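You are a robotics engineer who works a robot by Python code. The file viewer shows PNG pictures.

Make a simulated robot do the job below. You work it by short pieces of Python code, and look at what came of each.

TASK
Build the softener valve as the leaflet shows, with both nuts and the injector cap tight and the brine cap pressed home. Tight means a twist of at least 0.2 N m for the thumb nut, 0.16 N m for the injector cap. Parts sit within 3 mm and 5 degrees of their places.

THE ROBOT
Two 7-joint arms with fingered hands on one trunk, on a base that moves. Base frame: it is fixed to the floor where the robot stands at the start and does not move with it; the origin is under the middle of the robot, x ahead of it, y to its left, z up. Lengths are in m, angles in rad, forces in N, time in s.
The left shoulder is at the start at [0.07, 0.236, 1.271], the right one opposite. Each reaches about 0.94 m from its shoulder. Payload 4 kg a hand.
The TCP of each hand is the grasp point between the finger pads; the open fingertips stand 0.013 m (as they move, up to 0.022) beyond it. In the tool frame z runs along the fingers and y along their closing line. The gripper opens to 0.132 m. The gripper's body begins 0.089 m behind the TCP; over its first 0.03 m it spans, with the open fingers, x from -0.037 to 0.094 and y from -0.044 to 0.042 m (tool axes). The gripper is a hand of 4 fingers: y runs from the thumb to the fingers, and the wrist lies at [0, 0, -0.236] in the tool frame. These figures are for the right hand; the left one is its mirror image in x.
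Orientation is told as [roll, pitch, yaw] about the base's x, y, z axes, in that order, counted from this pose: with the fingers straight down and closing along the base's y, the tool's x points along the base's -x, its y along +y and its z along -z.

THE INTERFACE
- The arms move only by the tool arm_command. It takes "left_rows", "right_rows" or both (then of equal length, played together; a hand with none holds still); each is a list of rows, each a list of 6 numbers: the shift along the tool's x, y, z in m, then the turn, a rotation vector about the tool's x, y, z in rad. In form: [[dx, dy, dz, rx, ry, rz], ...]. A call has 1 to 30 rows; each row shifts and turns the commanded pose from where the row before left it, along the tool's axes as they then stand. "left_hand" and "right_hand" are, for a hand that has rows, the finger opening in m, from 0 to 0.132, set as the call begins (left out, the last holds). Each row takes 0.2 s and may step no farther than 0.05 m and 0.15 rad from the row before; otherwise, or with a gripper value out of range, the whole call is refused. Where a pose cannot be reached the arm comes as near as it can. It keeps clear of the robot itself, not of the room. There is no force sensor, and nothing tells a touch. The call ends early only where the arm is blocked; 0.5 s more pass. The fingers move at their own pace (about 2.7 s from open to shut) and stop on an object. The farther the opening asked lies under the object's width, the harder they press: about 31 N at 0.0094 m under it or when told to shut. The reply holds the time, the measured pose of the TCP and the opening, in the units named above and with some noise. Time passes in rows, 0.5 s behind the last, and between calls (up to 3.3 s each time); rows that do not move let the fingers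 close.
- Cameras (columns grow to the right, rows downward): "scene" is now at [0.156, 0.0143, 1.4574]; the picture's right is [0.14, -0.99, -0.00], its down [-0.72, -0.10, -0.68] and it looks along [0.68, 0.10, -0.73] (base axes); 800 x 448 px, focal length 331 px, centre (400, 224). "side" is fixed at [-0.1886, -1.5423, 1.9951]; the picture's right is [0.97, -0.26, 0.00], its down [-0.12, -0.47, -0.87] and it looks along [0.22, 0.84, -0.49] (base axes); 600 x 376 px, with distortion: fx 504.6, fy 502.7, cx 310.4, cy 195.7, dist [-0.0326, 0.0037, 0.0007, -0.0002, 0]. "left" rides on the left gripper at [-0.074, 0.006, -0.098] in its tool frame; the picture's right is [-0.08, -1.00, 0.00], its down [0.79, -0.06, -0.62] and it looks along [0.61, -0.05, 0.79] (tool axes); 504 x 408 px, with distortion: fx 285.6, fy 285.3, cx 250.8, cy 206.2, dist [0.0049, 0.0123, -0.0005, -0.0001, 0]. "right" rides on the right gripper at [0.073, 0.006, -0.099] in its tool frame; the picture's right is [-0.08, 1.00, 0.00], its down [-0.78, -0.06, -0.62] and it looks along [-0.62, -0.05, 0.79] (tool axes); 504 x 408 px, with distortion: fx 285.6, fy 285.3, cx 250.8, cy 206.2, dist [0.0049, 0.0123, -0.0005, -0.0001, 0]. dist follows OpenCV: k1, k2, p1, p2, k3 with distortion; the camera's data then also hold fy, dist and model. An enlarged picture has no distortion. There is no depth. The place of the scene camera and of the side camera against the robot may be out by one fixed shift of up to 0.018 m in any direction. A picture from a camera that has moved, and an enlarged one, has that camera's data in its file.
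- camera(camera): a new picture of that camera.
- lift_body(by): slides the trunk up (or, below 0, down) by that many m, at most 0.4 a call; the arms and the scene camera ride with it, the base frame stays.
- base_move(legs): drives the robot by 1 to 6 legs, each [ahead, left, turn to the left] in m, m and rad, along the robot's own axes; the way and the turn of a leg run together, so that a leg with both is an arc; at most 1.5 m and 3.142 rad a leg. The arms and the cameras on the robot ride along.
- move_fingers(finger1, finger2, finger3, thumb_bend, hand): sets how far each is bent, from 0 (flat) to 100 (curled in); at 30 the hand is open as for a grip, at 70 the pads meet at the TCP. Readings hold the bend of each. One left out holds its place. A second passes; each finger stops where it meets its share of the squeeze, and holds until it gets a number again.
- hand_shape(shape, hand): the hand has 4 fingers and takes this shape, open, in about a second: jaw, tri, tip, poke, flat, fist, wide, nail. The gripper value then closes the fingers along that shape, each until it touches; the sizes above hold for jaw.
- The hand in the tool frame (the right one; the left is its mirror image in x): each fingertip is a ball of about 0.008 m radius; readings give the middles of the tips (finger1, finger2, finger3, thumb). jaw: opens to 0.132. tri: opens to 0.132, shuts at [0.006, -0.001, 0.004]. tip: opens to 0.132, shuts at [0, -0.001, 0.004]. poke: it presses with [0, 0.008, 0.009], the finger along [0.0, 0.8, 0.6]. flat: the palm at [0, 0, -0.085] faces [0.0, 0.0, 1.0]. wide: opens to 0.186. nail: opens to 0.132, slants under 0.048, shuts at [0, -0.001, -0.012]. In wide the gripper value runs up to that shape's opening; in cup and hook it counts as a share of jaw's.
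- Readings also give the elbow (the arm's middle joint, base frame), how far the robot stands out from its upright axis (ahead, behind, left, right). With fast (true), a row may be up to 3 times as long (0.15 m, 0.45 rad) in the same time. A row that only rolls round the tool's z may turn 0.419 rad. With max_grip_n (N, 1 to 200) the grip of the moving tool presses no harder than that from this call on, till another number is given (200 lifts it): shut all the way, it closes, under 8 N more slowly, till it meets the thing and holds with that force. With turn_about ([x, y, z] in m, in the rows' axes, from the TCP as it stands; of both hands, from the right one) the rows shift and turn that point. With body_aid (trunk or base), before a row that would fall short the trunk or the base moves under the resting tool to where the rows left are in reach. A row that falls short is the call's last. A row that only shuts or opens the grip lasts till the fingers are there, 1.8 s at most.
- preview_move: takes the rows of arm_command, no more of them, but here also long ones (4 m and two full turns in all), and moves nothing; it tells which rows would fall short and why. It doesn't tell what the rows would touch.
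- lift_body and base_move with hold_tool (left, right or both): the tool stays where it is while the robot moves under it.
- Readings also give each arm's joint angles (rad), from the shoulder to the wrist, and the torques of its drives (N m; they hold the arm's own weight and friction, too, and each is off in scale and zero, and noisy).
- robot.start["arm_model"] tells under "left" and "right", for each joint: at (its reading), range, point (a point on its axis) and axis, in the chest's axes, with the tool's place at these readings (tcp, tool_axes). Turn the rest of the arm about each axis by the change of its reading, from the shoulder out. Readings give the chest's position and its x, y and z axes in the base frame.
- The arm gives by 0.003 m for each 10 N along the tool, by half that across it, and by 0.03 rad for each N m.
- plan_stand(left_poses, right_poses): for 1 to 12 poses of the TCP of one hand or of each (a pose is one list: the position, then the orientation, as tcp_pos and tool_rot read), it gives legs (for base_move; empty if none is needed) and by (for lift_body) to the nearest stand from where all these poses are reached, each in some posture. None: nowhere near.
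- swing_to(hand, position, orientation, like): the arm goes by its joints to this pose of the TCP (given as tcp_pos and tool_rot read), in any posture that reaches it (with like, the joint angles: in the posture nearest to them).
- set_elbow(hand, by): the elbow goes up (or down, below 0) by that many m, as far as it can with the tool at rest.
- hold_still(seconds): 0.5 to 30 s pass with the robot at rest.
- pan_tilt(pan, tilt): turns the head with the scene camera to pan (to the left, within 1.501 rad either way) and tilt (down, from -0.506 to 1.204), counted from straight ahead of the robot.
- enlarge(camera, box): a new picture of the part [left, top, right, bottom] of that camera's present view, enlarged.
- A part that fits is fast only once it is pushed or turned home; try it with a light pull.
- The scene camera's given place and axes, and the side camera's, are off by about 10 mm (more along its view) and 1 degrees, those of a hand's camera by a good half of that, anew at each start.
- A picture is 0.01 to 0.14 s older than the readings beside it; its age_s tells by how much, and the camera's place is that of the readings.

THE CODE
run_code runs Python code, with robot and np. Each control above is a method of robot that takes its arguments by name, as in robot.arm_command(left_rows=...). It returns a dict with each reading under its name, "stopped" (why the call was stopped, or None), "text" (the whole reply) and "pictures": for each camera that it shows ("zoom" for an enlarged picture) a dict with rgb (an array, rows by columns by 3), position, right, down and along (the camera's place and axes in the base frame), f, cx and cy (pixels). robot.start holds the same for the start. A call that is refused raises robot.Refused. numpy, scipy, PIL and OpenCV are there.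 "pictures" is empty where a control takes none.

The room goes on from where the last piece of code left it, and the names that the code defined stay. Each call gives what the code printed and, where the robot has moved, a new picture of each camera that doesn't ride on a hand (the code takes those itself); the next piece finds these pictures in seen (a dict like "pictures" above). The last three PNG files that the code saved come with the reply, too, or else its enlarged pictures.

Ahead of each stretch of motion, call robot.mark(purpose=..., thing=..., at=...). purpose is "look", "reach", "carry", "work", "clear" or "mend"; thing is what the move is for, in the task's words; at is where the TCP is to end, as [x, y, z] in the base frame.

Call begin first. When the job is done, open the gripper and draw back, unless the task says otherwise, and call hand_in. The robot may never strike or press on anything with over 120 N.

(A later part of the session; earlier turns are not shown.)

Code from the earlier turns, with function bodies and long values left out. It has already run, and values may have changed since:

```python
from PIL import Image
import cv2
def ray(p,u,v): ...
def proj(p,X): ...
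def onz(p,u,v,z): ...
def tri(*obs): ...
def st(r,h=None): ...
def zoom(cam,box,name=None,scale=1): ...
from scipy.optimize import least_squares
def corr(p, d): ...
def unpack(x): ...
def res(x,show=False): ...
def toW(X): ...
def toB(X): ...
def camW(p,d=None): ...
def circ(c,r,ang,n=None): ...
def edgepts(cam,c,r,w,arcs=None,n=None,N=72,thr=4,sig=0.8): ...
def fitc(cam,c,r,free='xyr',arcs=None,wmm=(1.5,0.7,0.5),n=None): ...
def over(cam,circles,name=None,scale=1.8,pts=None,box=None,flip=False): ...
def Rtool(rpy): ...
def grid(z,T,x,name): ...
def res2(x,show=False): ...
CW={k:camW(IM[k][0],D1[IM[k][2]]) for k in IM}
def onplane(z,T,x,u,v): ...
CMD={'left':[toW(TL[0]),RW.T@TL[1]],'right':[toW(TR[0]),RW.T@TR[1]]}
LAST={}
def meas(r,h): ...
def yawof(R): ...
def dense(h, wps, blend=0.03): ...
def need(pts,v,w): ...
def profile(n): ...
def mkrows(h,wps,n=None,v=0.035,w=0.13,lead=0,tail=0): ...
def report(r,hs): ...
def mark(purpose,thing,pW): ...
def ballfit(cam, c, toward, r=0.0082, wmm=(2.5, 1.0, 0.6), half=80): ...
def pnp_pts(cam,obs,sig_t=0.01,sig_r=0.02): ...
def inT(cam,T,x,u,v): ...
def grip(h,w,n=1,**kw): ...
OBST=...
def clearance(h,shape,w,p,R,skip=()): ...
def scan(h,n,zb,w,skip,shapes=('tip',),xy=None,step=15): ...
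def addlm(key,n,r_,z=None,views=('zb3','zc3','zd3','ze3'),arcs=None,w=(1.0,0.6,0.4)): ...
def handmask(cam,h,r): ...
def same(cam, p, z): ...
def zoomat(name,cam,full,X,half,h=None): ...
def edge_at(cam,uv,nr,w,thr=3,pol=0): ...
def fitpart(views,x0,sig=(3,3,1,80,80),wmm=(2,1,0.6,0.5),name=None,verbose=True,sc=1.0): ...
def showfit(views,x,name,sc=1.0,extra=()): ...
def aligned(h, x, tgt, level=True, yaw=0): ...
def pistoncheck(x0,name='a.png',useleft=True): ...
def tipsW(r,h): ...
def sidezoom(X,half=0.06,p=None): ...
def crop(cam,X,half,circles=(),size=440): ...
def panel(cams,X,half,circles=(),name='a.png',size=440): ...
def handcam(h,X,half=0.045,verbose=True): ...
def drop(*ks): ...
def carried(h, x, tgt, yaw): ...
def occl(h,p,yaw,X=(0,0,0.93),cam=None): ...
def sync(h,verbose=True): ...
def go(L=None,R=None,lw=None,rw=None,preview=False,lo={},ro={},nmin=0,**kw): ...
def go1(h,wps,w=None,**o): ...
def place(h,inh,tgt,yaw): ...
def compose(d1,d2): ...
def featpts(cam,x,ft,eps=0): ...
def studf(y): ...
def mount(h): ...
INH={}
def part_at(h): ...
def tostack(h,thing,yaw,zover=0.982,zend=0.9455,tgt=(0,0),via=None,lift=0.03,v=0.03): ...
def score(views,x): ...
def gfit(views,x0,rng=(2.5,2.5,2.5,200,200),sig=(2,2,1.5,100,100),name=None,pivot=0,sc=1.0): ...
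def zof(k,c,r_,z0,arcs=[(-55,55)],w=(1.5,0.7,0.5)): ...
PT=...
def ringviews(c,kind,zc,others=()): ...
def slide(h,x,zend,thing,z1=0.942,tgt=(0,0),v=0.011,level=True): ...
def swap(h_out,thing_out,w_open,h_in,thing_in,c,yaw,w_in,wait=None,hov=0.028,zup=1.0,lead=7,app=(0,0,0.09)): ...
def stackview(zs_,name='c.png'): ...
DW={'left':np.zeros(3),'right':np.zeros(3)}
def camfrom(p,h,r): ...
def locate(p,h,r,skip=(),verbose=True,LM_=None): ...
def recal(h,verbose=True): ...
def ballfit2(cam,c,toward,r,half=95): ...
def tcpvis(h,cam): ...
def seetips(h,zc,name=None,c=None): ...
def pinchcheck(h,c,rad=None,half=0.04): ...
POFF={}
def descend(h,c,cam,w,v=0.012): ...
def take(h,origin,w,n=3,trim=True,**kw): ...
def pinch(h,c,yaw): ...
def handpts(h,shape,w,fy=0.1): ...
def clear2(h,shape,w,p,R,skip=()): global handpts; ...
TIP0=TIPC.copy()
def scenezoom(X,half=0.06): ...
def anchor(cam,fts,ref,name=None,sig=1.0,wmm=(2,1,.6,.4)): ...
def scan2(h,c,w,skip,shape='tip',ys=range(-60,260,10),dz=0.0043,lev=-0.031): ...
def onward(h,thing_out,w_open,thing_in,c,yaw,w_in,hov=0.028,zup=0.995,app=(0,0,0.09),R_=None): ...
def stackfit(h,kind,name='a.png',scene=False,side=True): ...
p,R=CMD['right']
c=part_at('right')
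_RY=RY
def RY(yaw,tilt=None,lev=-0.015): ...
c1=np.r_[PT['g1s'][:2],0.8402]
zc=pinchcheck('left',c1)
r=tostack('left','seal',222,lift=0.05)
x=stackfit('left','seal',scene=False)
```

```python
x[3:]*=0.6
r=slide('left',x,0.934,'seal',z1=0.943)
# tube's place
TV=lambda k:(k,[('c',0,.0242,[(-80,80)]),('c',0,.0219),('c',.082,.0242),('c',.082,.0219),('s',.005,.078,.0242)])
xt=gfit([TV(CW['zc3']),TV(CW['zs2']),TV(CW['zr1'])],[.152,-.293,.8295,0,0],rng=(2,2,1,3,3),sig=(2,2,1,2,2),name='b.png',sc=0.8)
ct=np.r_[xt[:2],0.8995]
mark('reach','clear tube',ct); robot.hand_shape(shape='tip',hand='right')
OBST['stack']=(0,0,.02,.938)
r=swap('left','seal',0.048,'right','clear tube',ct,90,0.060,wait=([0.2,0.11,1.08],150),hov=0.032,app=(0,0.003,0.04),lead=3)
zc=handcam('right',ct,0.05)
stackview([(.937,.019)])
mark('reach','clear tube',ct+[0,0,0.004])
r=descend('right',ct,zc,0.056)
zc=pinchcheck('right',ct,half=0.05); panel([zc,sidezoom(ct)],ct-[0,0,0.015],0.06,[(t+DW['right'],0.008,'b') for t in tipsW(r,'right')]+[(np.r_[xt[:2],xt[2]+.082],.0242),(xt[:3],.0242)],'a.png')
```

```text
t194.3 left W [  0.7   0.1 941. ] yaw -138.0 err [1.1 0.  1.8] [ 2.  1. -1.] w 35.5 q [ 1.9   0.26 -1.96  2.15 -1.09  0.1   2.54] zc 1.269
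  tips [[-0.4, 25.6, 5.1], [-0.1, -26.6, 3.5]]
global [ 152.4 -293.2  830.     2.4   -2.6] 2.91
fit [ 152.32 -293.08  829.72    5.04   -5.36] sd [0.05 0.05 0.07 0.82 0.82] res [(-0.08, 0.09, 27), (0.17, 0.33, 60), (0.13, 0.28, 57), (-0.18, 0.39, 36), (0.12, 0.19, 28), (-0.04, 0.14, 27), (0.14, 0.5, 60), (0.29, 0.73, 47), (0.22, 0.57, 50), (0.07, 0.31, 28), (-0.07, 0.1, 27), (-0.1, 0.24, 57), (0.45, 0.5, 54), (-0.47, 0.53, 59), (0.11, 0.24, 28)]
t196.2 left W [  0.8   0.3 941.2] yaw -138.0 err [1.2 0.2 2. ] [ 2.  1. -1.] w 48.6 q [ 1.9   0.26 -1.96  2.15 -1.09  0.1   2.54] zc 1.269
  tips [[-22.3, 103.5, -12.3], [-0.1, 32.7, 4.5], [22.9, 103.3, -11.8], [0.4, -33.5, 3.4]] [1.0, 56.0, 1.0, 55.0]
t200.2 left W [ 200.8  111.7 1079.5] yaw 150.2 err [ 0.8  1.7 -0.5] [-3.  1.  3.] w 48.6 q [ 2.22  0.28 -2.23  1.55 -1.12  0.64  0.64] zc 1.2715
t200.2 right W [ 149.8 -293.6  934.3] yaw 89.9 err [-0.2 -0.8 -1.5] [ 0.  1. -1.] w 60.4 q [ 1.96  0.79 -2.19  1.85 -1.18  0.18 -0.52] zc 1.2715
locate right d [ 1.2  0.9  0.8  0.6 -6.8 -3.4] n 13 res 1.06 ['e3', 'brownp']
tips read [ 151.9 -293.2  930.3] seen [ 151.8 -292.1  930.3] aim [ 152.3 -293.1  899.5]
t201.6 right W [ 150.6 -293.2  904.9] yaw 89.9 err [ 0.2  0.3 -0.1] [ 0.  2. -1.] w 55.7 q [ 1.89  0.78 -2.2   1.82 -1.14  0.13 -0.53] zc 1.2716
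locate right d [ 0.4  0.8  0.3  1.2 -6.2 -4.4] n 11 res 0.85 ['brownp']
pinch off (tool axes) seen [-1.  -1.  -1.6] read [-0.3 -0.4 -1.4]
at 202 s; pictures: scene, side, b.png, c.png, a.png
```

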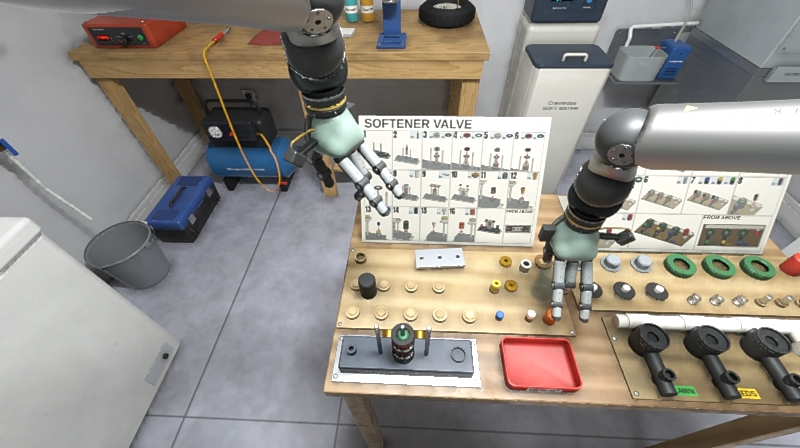

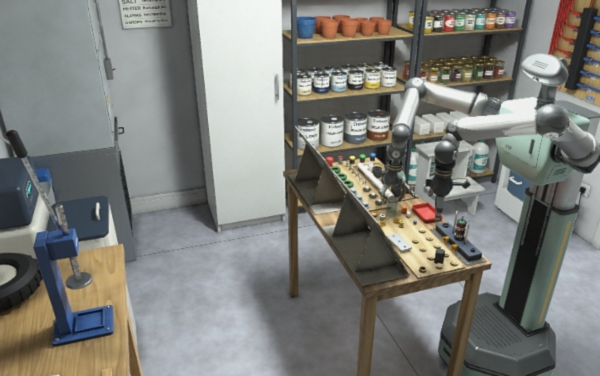

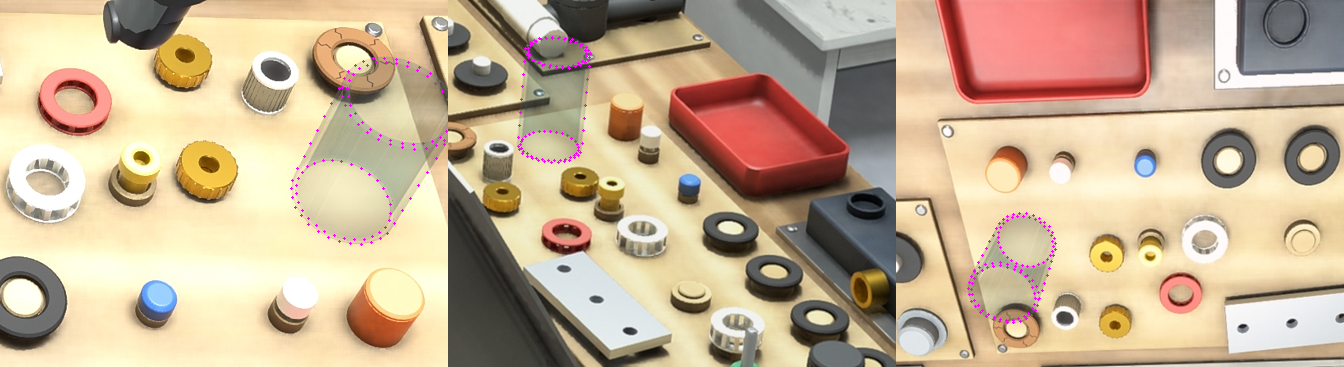

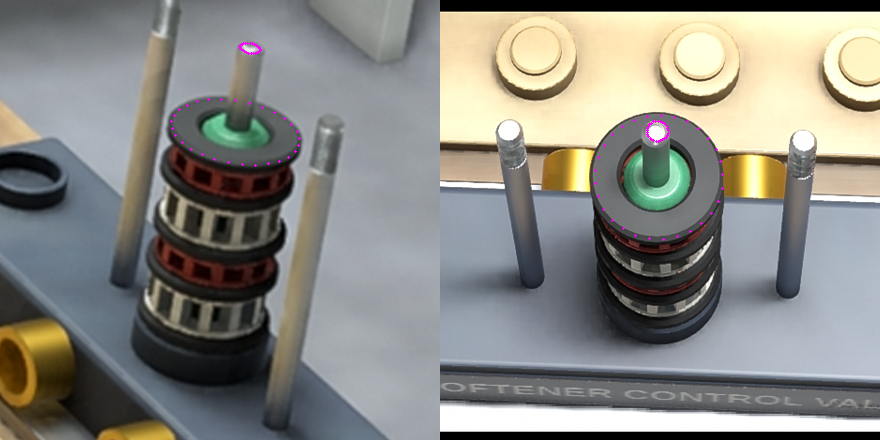

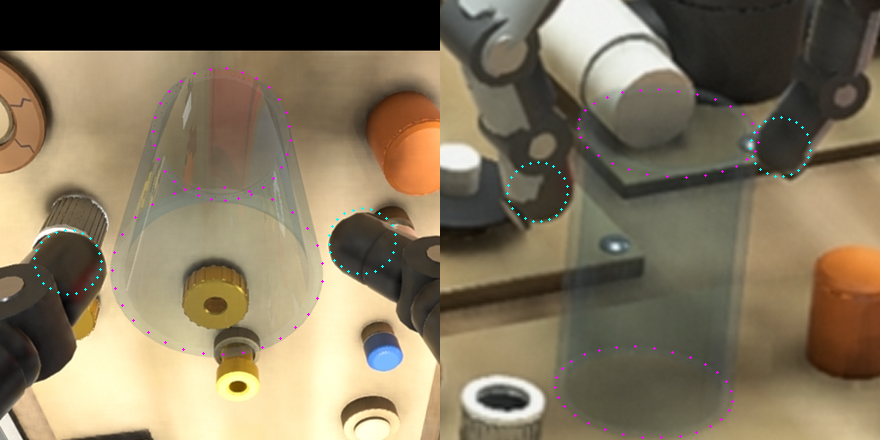

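```python
POFF['right'][2]=0; POFF['right']*=0.8
r=take('right',np.r_[xt[:2]+[0.0002,-0.0002],0.8295],0.043,n=5,max_grip_n=14); print(r['right_bend']); OBST.pop('tubet')
h='right'; o=part_at(h)
wps=[(*place(h,INH[h],o+[0,0,0.05],90),0.02),(*place(h,INH[h],[0.11,-0.2,0.985],90),0.05),(*place(h,INH[h],[0,0,0.983],90),0.01),place(h,INH[h],[0,0,0.947],90)]
mark('carry','clear tube',wps[-1][0]); r=go1(h,wps,v=0.028); print(r['right_bend'],r['right_fingertips'])
c=part_at(h); zc=handcam(h,c+[0,0,0.05],0.06); zs=sidezoom(c+[0,0,0.04],0.07)
xt2=gfit([TV(zc),TV(zs)],[*c,0,0],rng=(3,3,3,70,70),pivot=0.07,name='a.png',sc=1.2)
```

```text
t203.7 right W [ 149.7 -292.8  904.8] yaw 89.9 err [-0.1  1.3 -0.2] [ 0.  2. -1.] w 45.0 q [ 1.89  0.78 -2.2   1.82 -1.14  0.13 -0.53] zc 1.2715
  tips [[-0.3, 30.3, 5.6], [-0.4, -31.2, 2.6]]
[11.0, 57.0, 11.0, 56.0]
t208.8 right W [  -2.1   -1.3 1023.7] yaw 89.9 err [ 0.6 -0.5  1.2] [-2.  1. -1.] w 44.2 q [ 2.07  0.15 -1.83  2.09 -1.16  0.35  0.42] zc 1.27
[13.0, 58.0, 13.0, 56.0] [[0.0226, 0.0921, -0.0028], [-0.0002, 0.0293, 0.0049], [-0.0231, 0.0911, -0.0039], [-0.0004, -0.0312, 0.0026]]
locate right d [ 0.8 -1.5 -1.1 -2.6 -0.6  0.6] n 5 res 1.25 ['g3p']
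global [ -2.5  -4.4 948.   29.3  26.5] 2.43
fit [ -2.66  -4.61 948.29  31.62  27.79] sd [0.07 0.09 0.06 1.13 1.33] res [(0.14, 0.27, 16), (-0.08, 0.29, 50), (0.02, 0.29, 40), (-0.02, 0.28, 40), (0.14, 0.34, 22), (0.18, 0.32, 23), (0.18, 0.87, 39), (-0.36, 0.58, 37), (-0.06, 0.49, 51), (0.81, 0.84, 23)]
at 209 s; pictures: scene, side, a.png
```

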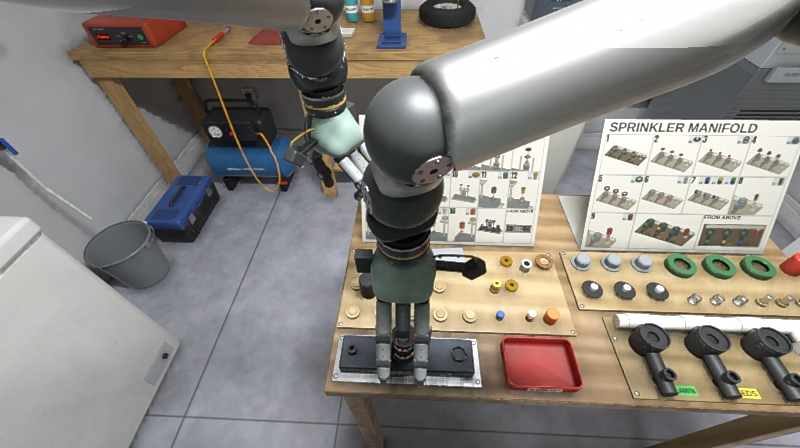

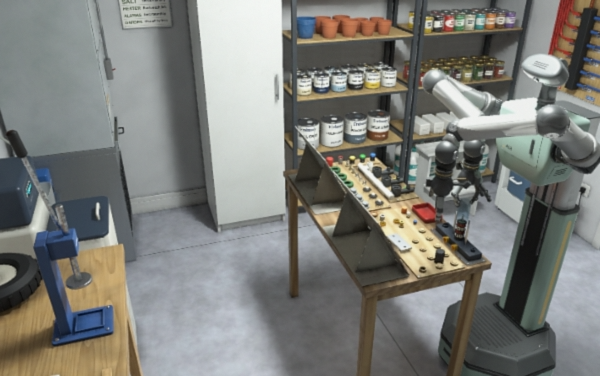

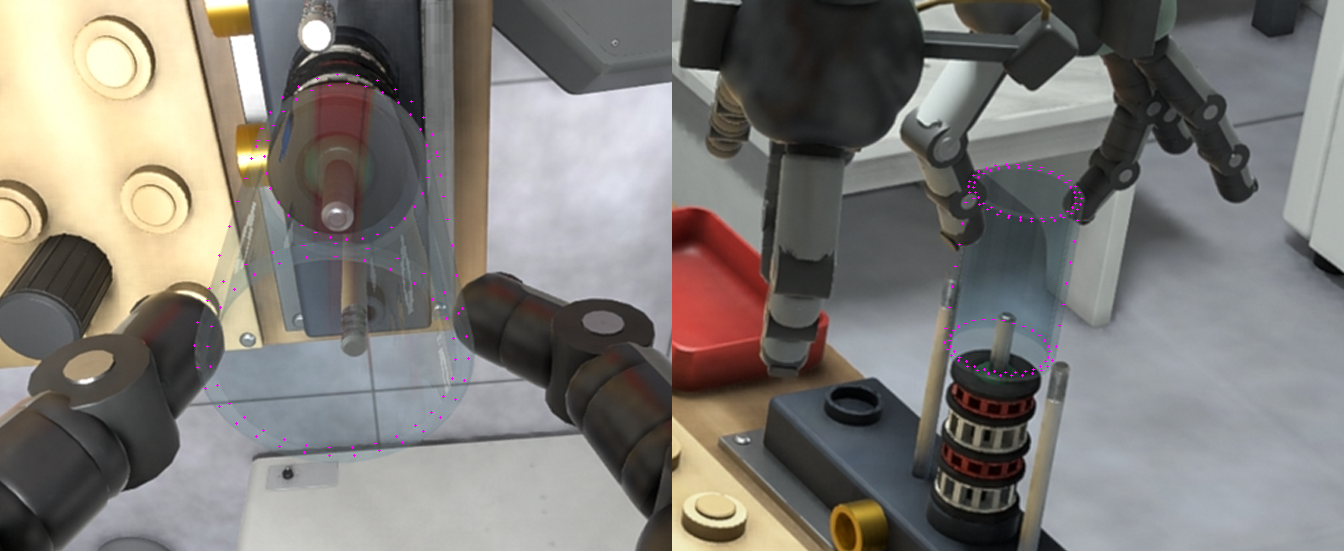

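```python
def enh(im,cl=4):
    lab=cv2.cvtColor(im,cv2.COLOR_RGB2LAB); lab[...,0]=cv2.createCLAHE(cl,(6,6)).apply(lab[...,0]); return cv2.cvtColor(lab,cv2.COLOR_LAB2RGB)
def avgzoom(fn,n=4):
    zs_=[fn() for i in range(n)]; z=dict(zs_[0]); z['rgb']=np.mean([a['rgb'] for a in zs_],0).round().astype(np.uint8); return z
ph=robot.camera(camera='right')['pictures']['right']; ch,_=locate(ph,'right',LAST)
ch=anchor(zoomat('right',ch,ph,[0,-0.01,0.96],0.05),[('c',.967,.003),('o',[0,-.042,0],('c',.9664,.003)),('o',[0,.0418,0],('s',.957,.9645,.004))],[0,0,.967])
zt=avgzoom(lambda:zoomat('right',ch,ph,c+[0,0,0.075],0.04)); zb_=avgzoom(lambda:zoomat('right',ch,ph,c+[0,0,0.0],0.04)); zs=avgzoom(lambda:sidezoom(c+[0,0,0.04],0.06))
V=[(zt,[('c',.082,.0242,[(110,250)]),('c',.082,.0219,[(-50,50)])]),(zb_,[('c',0,.0219),('s',.012,.05,.0242)]),(zs,[('c',0,.0242,[(-70,70)]),('c',.082,.0242,[(115,245),(-60,60)]),('s',.012,.062,.0242)])]
xt3=gfit(V,xt2,rng=(3,3,3,50,50),pivot=0.06)
Ve=[(dict(k,rgb=enh(k['rgb'])),f) for k,f in V]; showfit(Ve,xt3,'a.png',1.05)
```

```text
locate right d [ 0.9 -1.1 -1.5 -1.5 -2.2 -0.3] n 6 res 0.99 ['e2']
anchor shift [ 0.1  -0.07 -0.03]
global [ -2.   -5.3 948.6   8.5  46.9] 2.72
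fit [ -2.14  -5.19 948.04   5.76  47.91] sd [0.11 0.12 0.08 2.44 1.85] res [(0.03, 0.55, 20), (-0.19, 0.55, 15), (0.07, 0.35, 48), (0.54, 0.57, 18), (0.07, 0.22, 21), (0.0, 0.47, 24), (0.24, 0.39, 25)]
at 209 s; pictures: a.png
```

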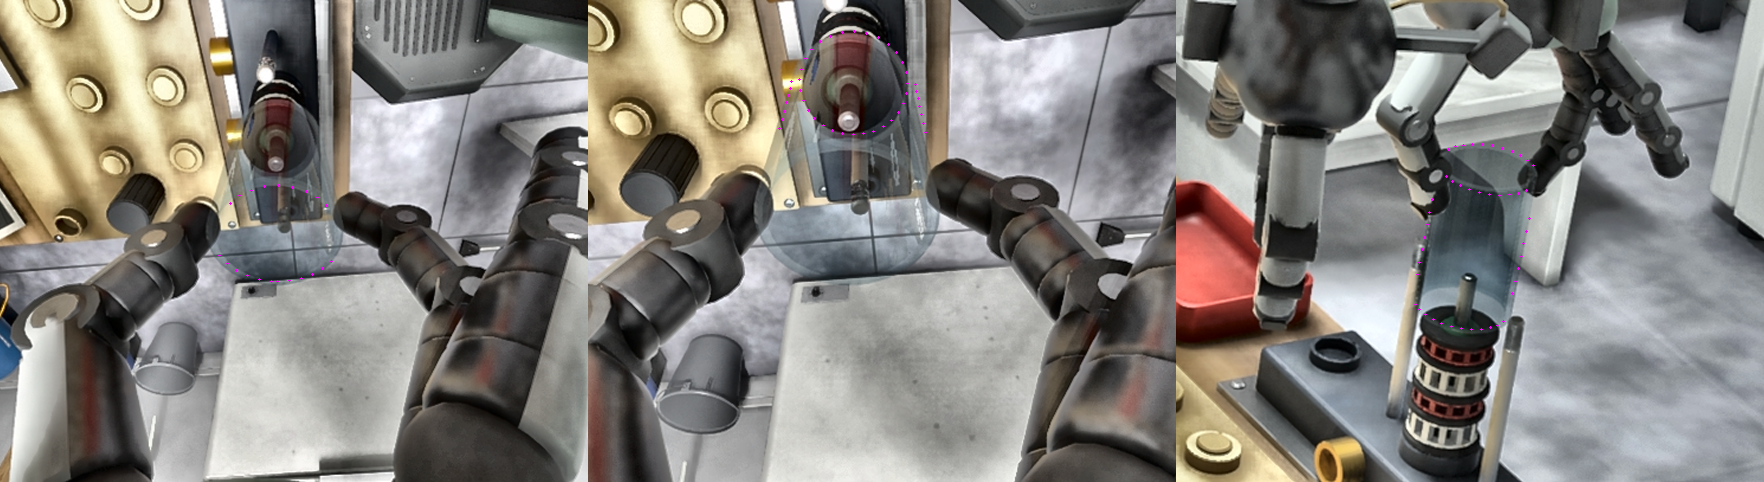

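```python
cf,_=locate(ph,'right',LAST,verbose=False); cf=dict(cf,position=ch['position'])
zt=avgzoom(lambda:zoomat('right',cf,ph,c+[0,0,0.075],0.03)); zb_=avgzoom(lambda:zoomat('right',cf,ph,c+[0,0,0.004],0.035))
V=[(zt,[('c',.082,.0242,[(110,250)]),('c',.082,.0219,[(-50,50)])]),(zb_,[('c',0,.0219),('s',.012,.05,.0242)]),(zs,[('c',0,.0242,[(-70,70)]),('c',.082,.0242,[(115,245),(-60,60)]),('s',.012,.062,.0242)])]
xt3=gfit(V,xt3,rng=(2,2,2,40,40),pivot=0.06)
Ve=[(dict(k,rgb=enh(k['rgb'])),f) for k,f in V[:2]]; showfit(Ve,xt3,'a.png',1.45)
im=enh(crop(zs,c+[0,0,0.04],0.058,[],700)); Image.fromarray(im).save('b.png')
n_=np.array([xt3[3],xt3[4],1]); panel([dict(zs,rgb=enh(zs['rgb']))],c+[0,0,0.04],0.058,[(xt3[:3],.0242,n_),(xt3[:3]+n_*.082,.0242,n_)],'b.png',700)
```

```text
global [ -0.3  -6.1 948.2 -11.3  58.4] 2.34
fit [ -0.36  -5.98 947.99  -8.94  55.02] sd [0.08 0.09 0.1  1.92 1.31] res [(-0.09, 0.23, 11), (-0.03, 0.15, 13), (-0.03, 0.16, 41), (-0.01, 0.06, 23), (-0.03, 0.39, 20), (-0.2, 0.74, 30), (0.1, 0.86, 20)]
at 209 s; pictures: a.png, b.png
```

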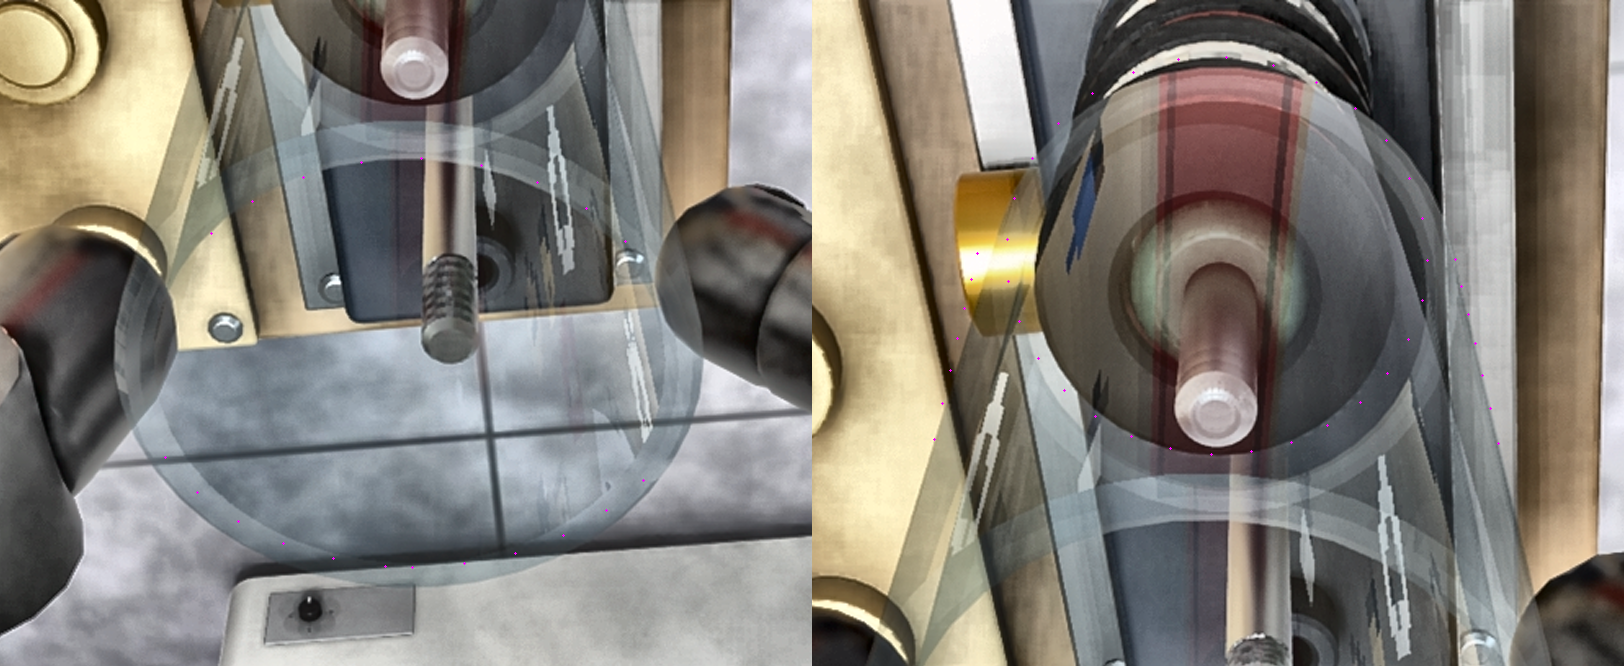

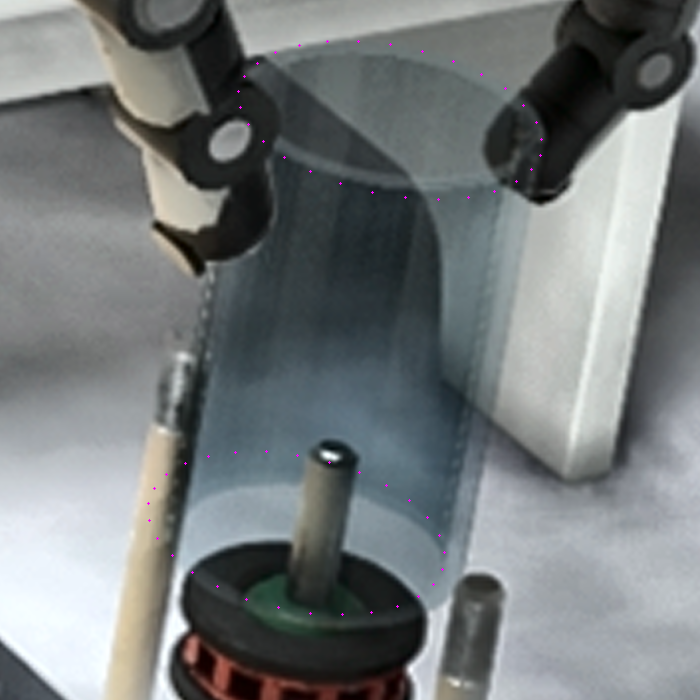

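```python
def uncrop(cam,X,half,size,pts):
    u,v=proj(cam,X)[0]; s=cam['f']*half/np.dot(np.array(X)-cam['position'],cam['along']); k=size/(2*s)
    return np.array(pts,float)/k+[u-s,v-s]
def curve(cam,x,ft):
    if ft[0]=='c':
        n=np.array([x[3],x[4],1.]); n/=np.linalg.norm(n); return proj(cam,circ(x[:3]+n*ft[1],ft[2],np.linspace(0,2*np.pi,361),n))
    return proj(cam,featpts(cam,x,ft))
def dcurve(P,C):
    A=C[:-1][None];B=C[1:][None];Q=P[:,None]; d=B-A; t=np.clip(((Q-A)*d).sum(2)/(d*d).sum(2),0,1); e=Q-(A+t[...,None]*d); D=np.linalg.norm(e,axis=2); i=D.argmin(1); j=np.arange(len(P))
    return D[j,i]*np.sign(d[0,i,0]*e[j,i,1]-d[0,i,1]*e[j,i,0])
def manfit(obs,x0,sig=(5,5,5,100,100)):
    x0=np.array(x0,float)
    def rs(x): return [dcurve(P,curve(cam,x,ft))/(cam['f']/np.dot(x[:3]-cam['position'],cam['along'])/1000) for cam,ft,P in obs]
    s=least_squares(lambda x:np.r_[np.concatenate(rs(x))/0.3,(x-x0)/np.array(sig)*1000],x0,x_scale=1e-3,loss='soft_l1')
    print('manfit',(s.x*1000).round(1),[e.round(1).tolist() for e in rs(s.x)]); return s.x
U=lambda pts:uncrop(zs,c+[0,0,0.04],0.058,700,pts); K=1.45*460/408
Hc=lambda pts:(np.array(pts,float)+[6,0])/K
obs=[(zs,('c',.082,.0242),U([(350,52),(420,62),(480,88),(290,54),(420,190),(480,188),(350,179),(300,160)])),(zs,('s',-.01,.09,.0242,(1,)),U([(531,200),(515,290),(497,400),(475,530)])),(zs,('c',0,.0219),U([(290,485),(230,490),(380,503),(430,535)])),
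 (zt,('c',.082,.0242),Hc([(430,588),(113,340),(703,365),(420,122),(200,510),(620,527)])),(zt,('c',.082,.0219),Hc([(420,160),(430,566),(135,330),(678,350)])),
 (zb_,('c',0,.0219),Hc([(418,478)])),(zb_,('c',0,.0242),Hc([(420,68),(628,260)]))]
if abs(dcurve(obs[1][2],curve(zs,xt2,obs[1][1]))).mean()>20: obs[1]=(zs,('s',-.01,.09,.0242,(-1,)),obs[1][2])
xt4=manfit(obs,[-.002,0,.947,.03,0])
V=[(zt,[('c',.082,.0242,[(110,250),(-50,50)]),('c',.082,.0219,[(-50,50),(120,240)])]),(zb_,[('c',0,.0219,[(110,250)]),('c',0,.0242,[(-60,60)]),('s',.012,.05,.0242)]),(zs,[('c',0,.0219,[(110,250)]),('c',.082,.0242,[(115,245),(-60,60)]),('s',.012,.062,.0242)])]
xt5=fitpart(V,xt4,wmm=(.6,.5,.4))
showfit([(dict(k,rgb=enh(k['rgb'])),f) for k,f in V],xt5,'a.png',1.1)
```

```text
manfit [  0.2  -0.1 948.1 -13.9 -14.4] [[-0.4, -0.7, -1.7, 0.3, -0.1, 0.2, -0.2, -0.4], [-0.3, -0.2, 0.2, 0.5], [-0.2, -0.2, 0.1, -0.2], [0.6, 1.8, 0.6, 0.5, 0.2, 1.4], [-0.9, -0.0, 2.8, 0.9], [-3.2], [2.5, 0.1]]
fit [  0.41   0.08 948.12 -19.35 -16.33] sd [0.09 0.09 0.06 1.54 1.34] res [(0.21, 0.37, 23), (-0.05, 0.13, 23), (0.18, 0.21, 13), (-0.05, 0.2, 11), (0.03, 0.26, 14), (0.08, 0.1, 20), (0.06, 0.51, 38), (0.03, 0.1, 27)]
at 209 s; pictures: a.png
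```

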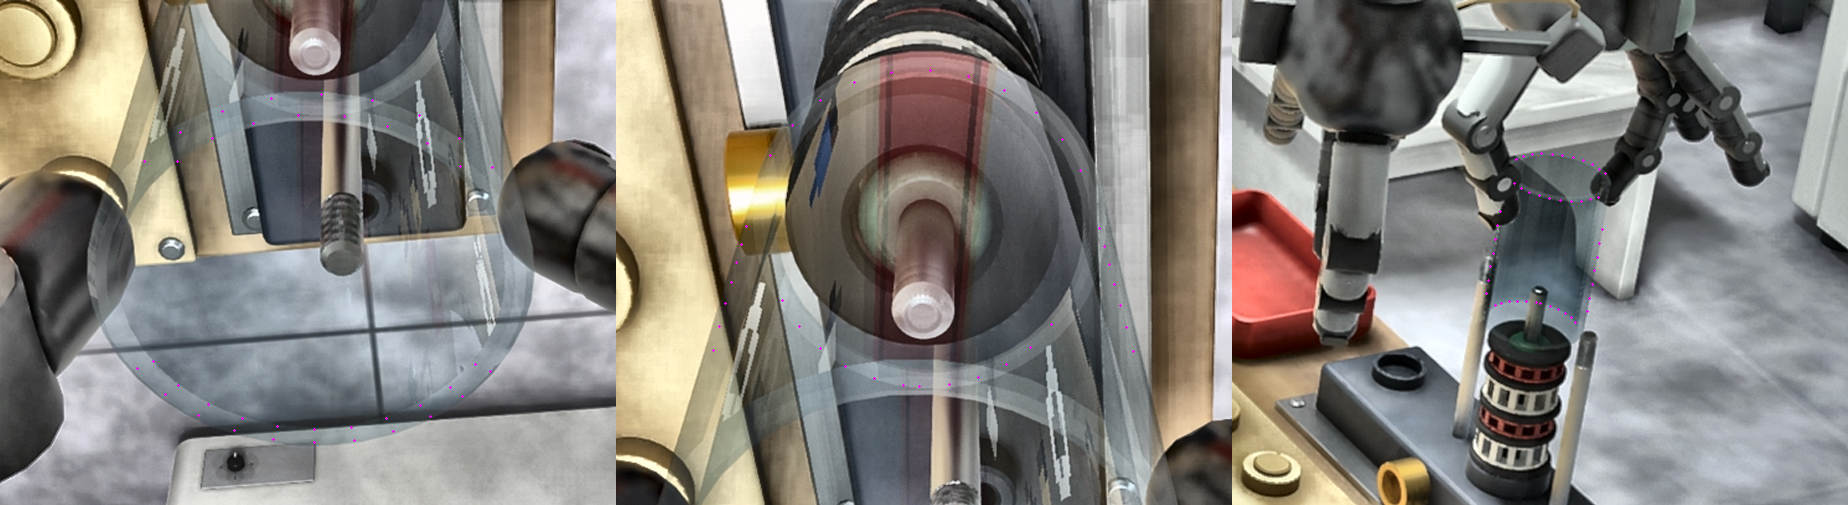

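```python
zb2=avgzoom(lambda:zoomat('right',cf,ph,[0,0,0.947],0.029),6)
ims=[enh(crop(zb2,[0,0,0.947],0.029,[],700),3)]
zS=avgzoom(lambda:scenezoom([0,0,0.95]),4); zS=anchor(zS,[('o',[0,y,0],('c',.9664,.003)) for y in (.0418,-.042)]+[('o',[0,.0951,0],('c',.8703,.0085))],[0,0,.96])
ims.append(enh(crop(zS,[0,0,0.947],0.045,[],700),3))
Image.fromarray(np.concatenate(ims,1)).save('a.png')
def incrop(cam,X,half,size,P):
    u,v=proj(cam,X)[0]; s=cam['f']*half/np.dot(np.array(X)-cam['position'],cam['along']); return ((proj(cam,P)-[u-s,v-s])*size/(2*s)).round(0).tolist()
for y in (0,-0.002): print(y,incrop(zb2,[0,0,.947],0.029,700,[[0,y-.0242,.9475],[0,y-.0219,.9475],[0,y+.0219,.9475],[0,y+.0242,.9475],[.0242,y,.9475],[.0219,y,.9475],[-.0219,y,.9475],[-.0242,y,.9475]]))
print('seal',incrop(zb2,[0,0,.947],0.029,700,[[0,-.02,.934],[0,.02,.936],[.02,0,.935],[-.02,0,.935]]))
print('scene',incrop(zS,[0,0,.947],0.045,700,[[-.0242,0,.9475],[0,.0242,.9475],[0,-.0242,.9475]]))
```

```text
anchor shift [-0.32 -0.46 -0.16]
0 [[314.0, 53.0], [318.0, 84.0], [378.0, 586.0], [380.0, 609.0], [60.0, 378.0], [87.0, 376.0], [614.0, 329.0], [642.0, 326.0]]
-0.002 [[311.0, 26.0], [315.0, 57.0], [375.0, 566.0], [378.0, 589.0], [55.0, 356.0], [83.0, 353.0], [613.0, 306.0], [641.0, 303.0]]
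seal [[325.0, 55.0], [376.0, 506.0], [124.0, 314.0], [581.0, 273.0]]
scene [[343.0, 535.0], [162.0, 342.0], [539.0, 355.0]]
at 209 s; pictures: a.png
```

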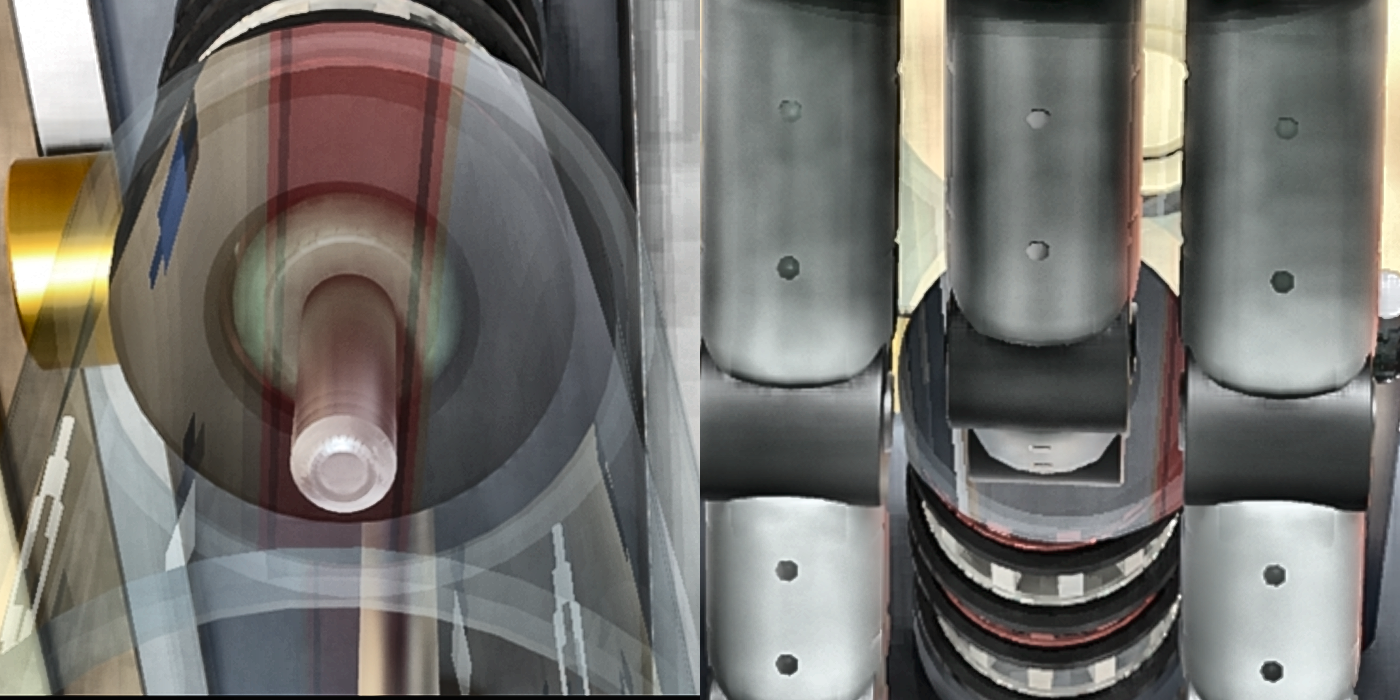

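```python
xt6=np.array([-0.0001,-0.0022,0.9475,-0.014,0.010])
a1=aligned('right',xt6,[0.0003,0.0003,0.943]); a2=aligned('right',xt6,[0.0002,0.0002,0.915]); a3=aligned('right',xt6,[0,0,0.858])
mark('carry','clear tube',a3[0])
r=go1('right',[(*a1,0.0005),a2],v=0.007); print(r['right_joint torques'],r['right_fingertips'],r['right_bend'])
INH['right']=a2[1].T@(np.array([0.0002,0.0002,0.915])-a2[0])
c=part_at('right'); zs=avgzoom(lambda:sidezoom(c+[0,0,0.02],0.07),2); zc=handcam('right',c+[0,0,0.03],0.05)
panel([dict(k,rgb=enh(k['rgb'],2)) for k in (zs,zc)],c+[0,0,0.03],0.062,[(c,.0242),(c+[0,0,.082],.0242)],'a.png',600)
```

```text
t210.9 right W [ -0.3   0.4 989.8] yaw 89.9 err [ 1.1 -0.4 -0.2] [-3. -2. -2.] w 40.2 q [ 2.    0.14 -1.88  2.07 -1.14  0.27  0.4 ] zc 1.27
[15.86, 3.0, 8.11, -1.7, -0.01, 0.11, 0.21] [[0.0231, 0.0971, -0.0067], [0.0001, 0.0266, 0.0054], [-0.0231, 0.0949, -0.0044], [-0.0004, -0.0295, 0.0029]] [7.0, 58.0, 9.0, 57.0]
locate right d [ 1.3 -1.1 -1.2 -1.9 -2.9 -1.9] n 6 res 1.07 ['g3p']
at 211 s; pictures: scene, side, a.png
```

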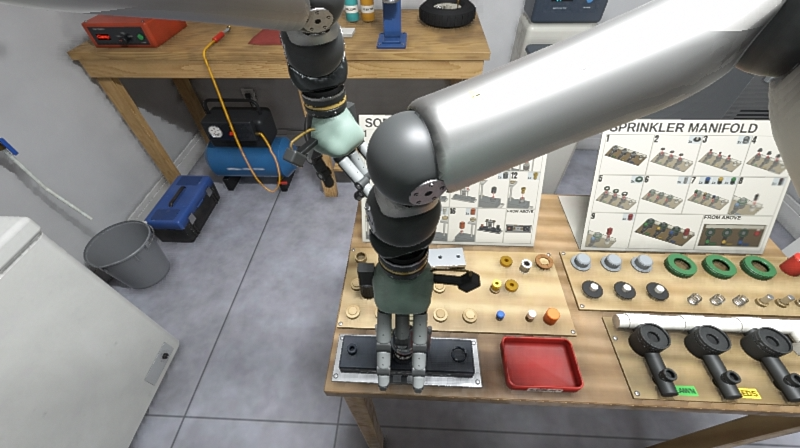

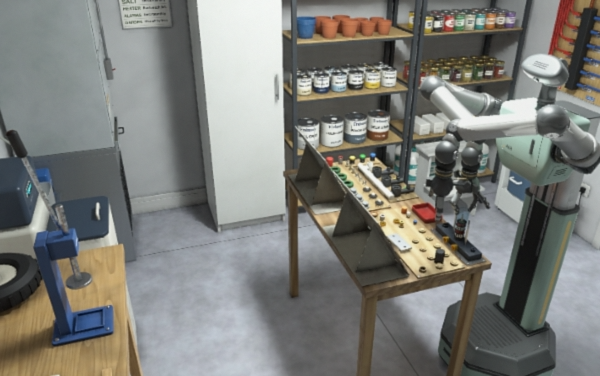

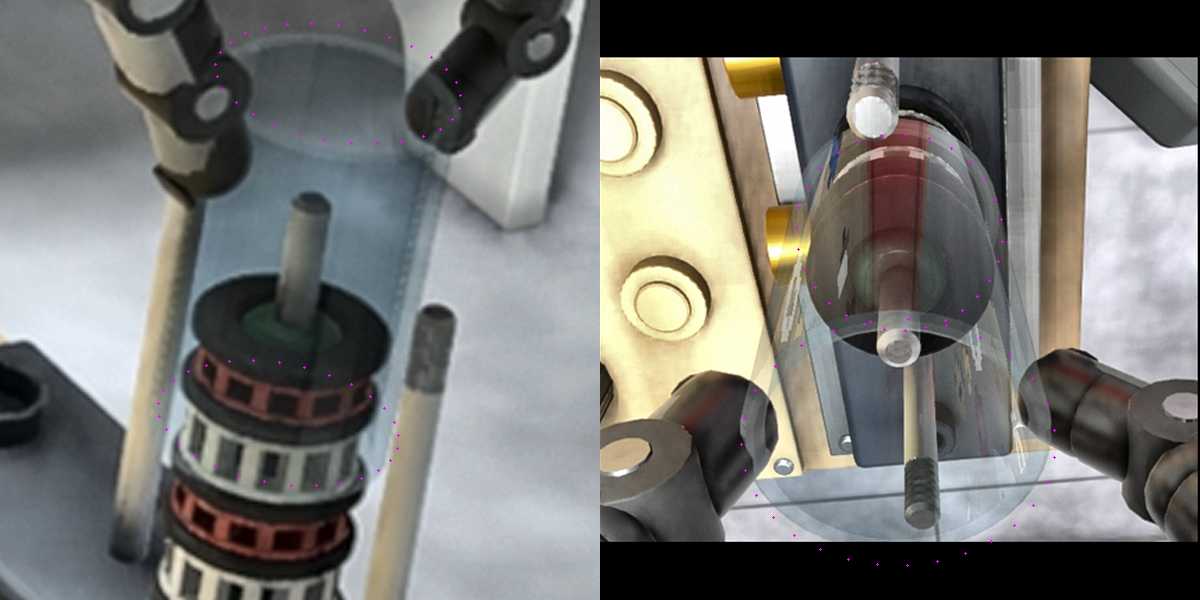

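```python
p,R=CMD['right']; mark('carry','clear tube',p+[0,0,-0.053])
r=go1('right',[(p+[-0.0004,0.0003,-0.053],R)],v=0.009); print(r['right_joint torques'],r['right_fingertips'],r['right_bend'])
c=np.array([0,0,0.8573]); zs=avgzoom(lambda:sidezoom(c+[0,0,0.04],0.07),2); zc=handcam('right',c+[0,0,0.05],0.05)
panel([dict(k,rgb=enh(k['rgb'],2)) for k in (zs,zc)],c+[0,0,0.045],0.062,[(c,.0242),(c+[0,0,.082],.0242)],'a.png',600)
```

```text
t213.2 right W [ -2.9   0.7 938.7] yaw 89.9 err [-1.1 -0.4  1.7] [-3. -2. -2.] w 43.5 q [ 1.9   0.1  -1.96  2.04 -1.1   0.16  0.39] zc 1.2701
[15.33, 3.11, 7.29, -0.22, 0.18, 0.26, 0.2] [[0.023, 0.1, -0.0098], [-0.0003, 0.0298, 0.0054], [-0.0229, 0.0991, -0.0095], [0.0002, -0.0316, 0.0039]] [4.0, 57.0, 4.0, 57.0]
locate right d [-1.7 -0.  -1.3  1.6  0.3  0.9] n 4 res 0.86 ['g3p']
at 213 s; pictures: scene, side, a.png
```

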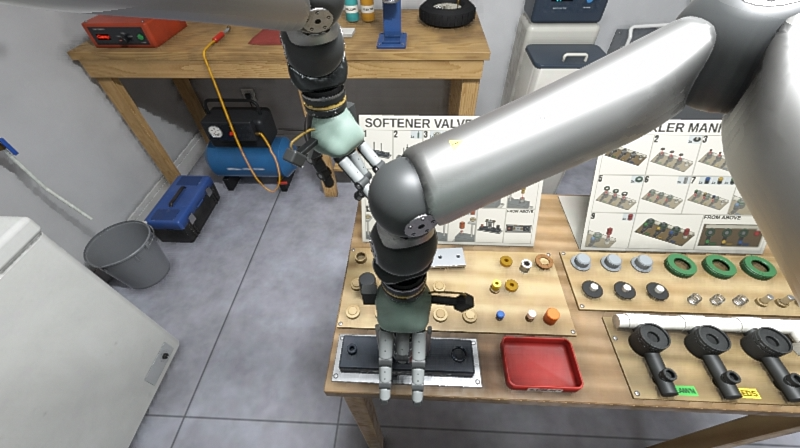

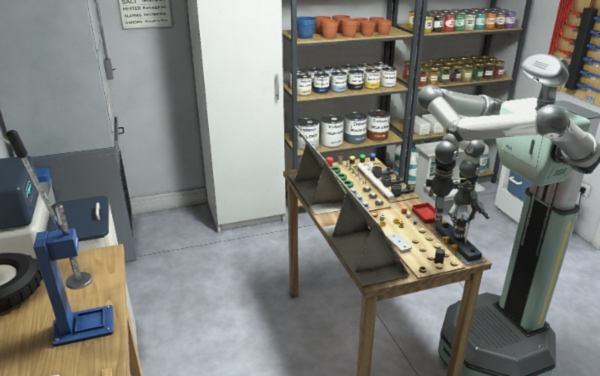

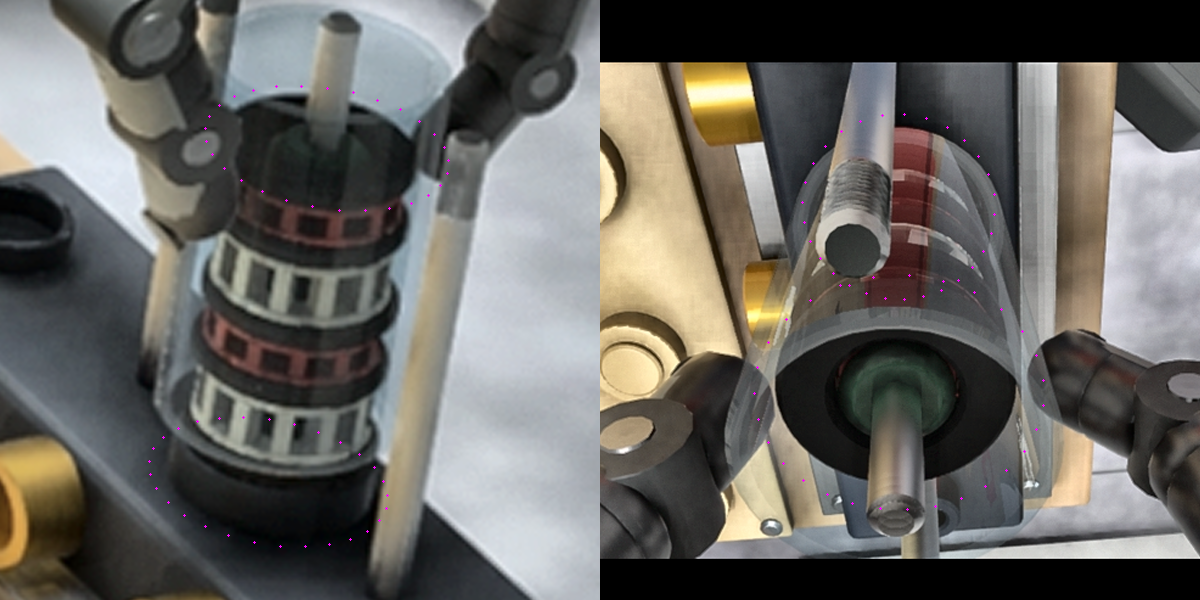

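```python
zs=avgzoom(lambda:sidezoom([0,0,0.91],0.06),5); ph=robot.camera(camera='right')['pictures']['right']; cf,_=locate(ph,'right',LAST)
ca=anchor(zoomat('right',cf,ph,[0,-0.01,0.96],0.04),[('c',.967,.003),('o',[0,-.042,0],('c',.9664,.003))],[0,-0.02,.967]); cf=dict(cf,position=ca['position'])
zb2=avgzoom(lambda:zoomat('right',cf,ph,[0,-0.005,0.885],0.034),4)
zS=avgzoom(lambda:scenezoom([0,0,0.9]),4); zS=anchor(zS,[('o',[0,y,0],('c',.9664,.003)) for y in (.0418,-.042)],[0,0,.96])
X=[0,0,0.875]
Image.fromarray(np.concatenate([enh(crop(k,X,0.034,[],600),3) for k in (zs,zb2,zS)],1)).save('a.png')
def ringpx(cam,c,r_):
    P=np.array(incrop(cam,X,0.034,600,circ(c,r_,np.linspace(0,6.283,200)))); return [P[:,0].min(),P[:,0].max(),P[:,1].min(),P[:,1].max()]
for k in (zs,zb2,zS): print('tube',ringpx(k,[0,0,.8738],.0242),'in',ringpx(k,[0,0,.8738],.0219),'seal',ringpx(k,[0,0,.871],.02))
```

```text
locate right d [-1.7  0.  -1.3  1.8  0.3  0.9] n 4 res 0.83 ['g3p']
anchor shift [ 0.15 -0.11 -0.07]
anchor shift [-0.29 -0.35 -0.14]
tube [np.float64(79.0), np.float64(519.0), np.float64(192.0), np.float64(428.0)] in [np.float64(99.0), np.float64(498.0), np.float64(203.0), np.float64(417.0)] seal [np.float64(113.0), np.float64(477.0), np.float64(233.0), np.float64(428.0)]
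tube [np.float64(85.0), np.float64(512.0), np.float64(78.0), np.float64(480.0)] in [np.float64(106.0), np.float64(492.0), np.float64(100.0), np.float64(463.0)] seal [np.float64(125.0), np.float64(473.0), np.float64(110.0), np.float64(438.0)]
tube [np.float64(87.0), np.float64(514.0), np.float64(98.0), np.float64(522.0)] in [np.float64(107.0), np.float64(493.0), np.float64(117.0), np.float64(501.0)] seal [np.float64(125.0), np.float64(476.0), np.float64(143.0), np.float64(493.0)]
at 213 s; pictures: a.png
```

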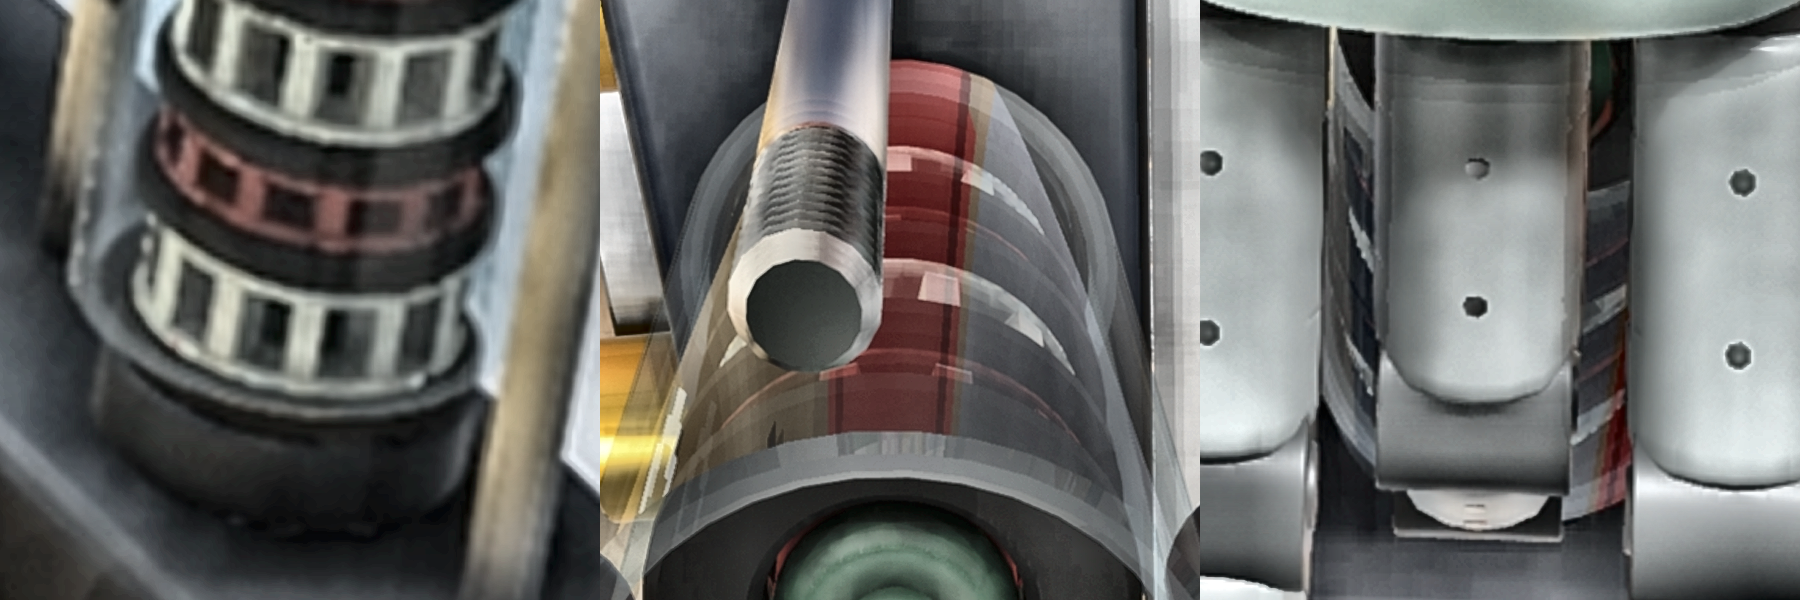

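```python
ys=np.linspace(-0.004,0.004,9); top=[ringpx(zb2,[0,y,.9558],.0242)[2] for y in ys]; ytop=np.interp(430,top,ys); print('top y',ytop*1000)
xt7=np.array([0.0001,-0.0023,0.8738,0,(ytop+0.0023)/0.082]); print(xt7*1000)
a1=aligned('right',xt7,[0.0001,0.0004,0.8765]); a3=aligned('right',xt7,[0.0,0.0003,0.8585]); p,R=CMD['right']
mark('mend','clear tube',a3[0])
r=go1('right',[(p+[0,0,0.003],R,0.0005),(*a1,0.0005),a3],v=0.004,w=0.02); print(r['right_joint torques'],r['right_fingertips'],r['right_bend'])
c=np.array([0,0,0.8573]); zs=avgzoom(lambda:sidezoom(c+[0,0,0.04],0.07),2)
panel([dict(k,rgb=enh(k['rgb'],2)) for k in (zs,)],c+[0,0,0.045],0.062,[(c,.0242),(c+[0,0,.082],.0242)],'a.png',600)
```

```text
top y -3.857142857142857
[  0.1     -2.3    873.8      0.     -18.9895]
t215.1 right W [ -2.2   5.  923.4] yaw 89.9 err [-0.3  0.1  1.7] [-1.  0. -1.] w 37.6 q [ 1.88  0.06 -1.99  2.01 -1.09  0.14  0.39] zc 1.2701
[16.58, 2.79, 7.76, -0.59, 0.07, 0.17, 0.25] [[0.0234, 0.0785, 0.0038], [0.0, 0.0249, 0.0038], [-0.0244, 0.0775, 0.0041], [0.0007, -0.028, 0.0028]] [26.0, 60.0, 26.0, 58.0]
at 215 s; pictures: scene, side, a.png
```

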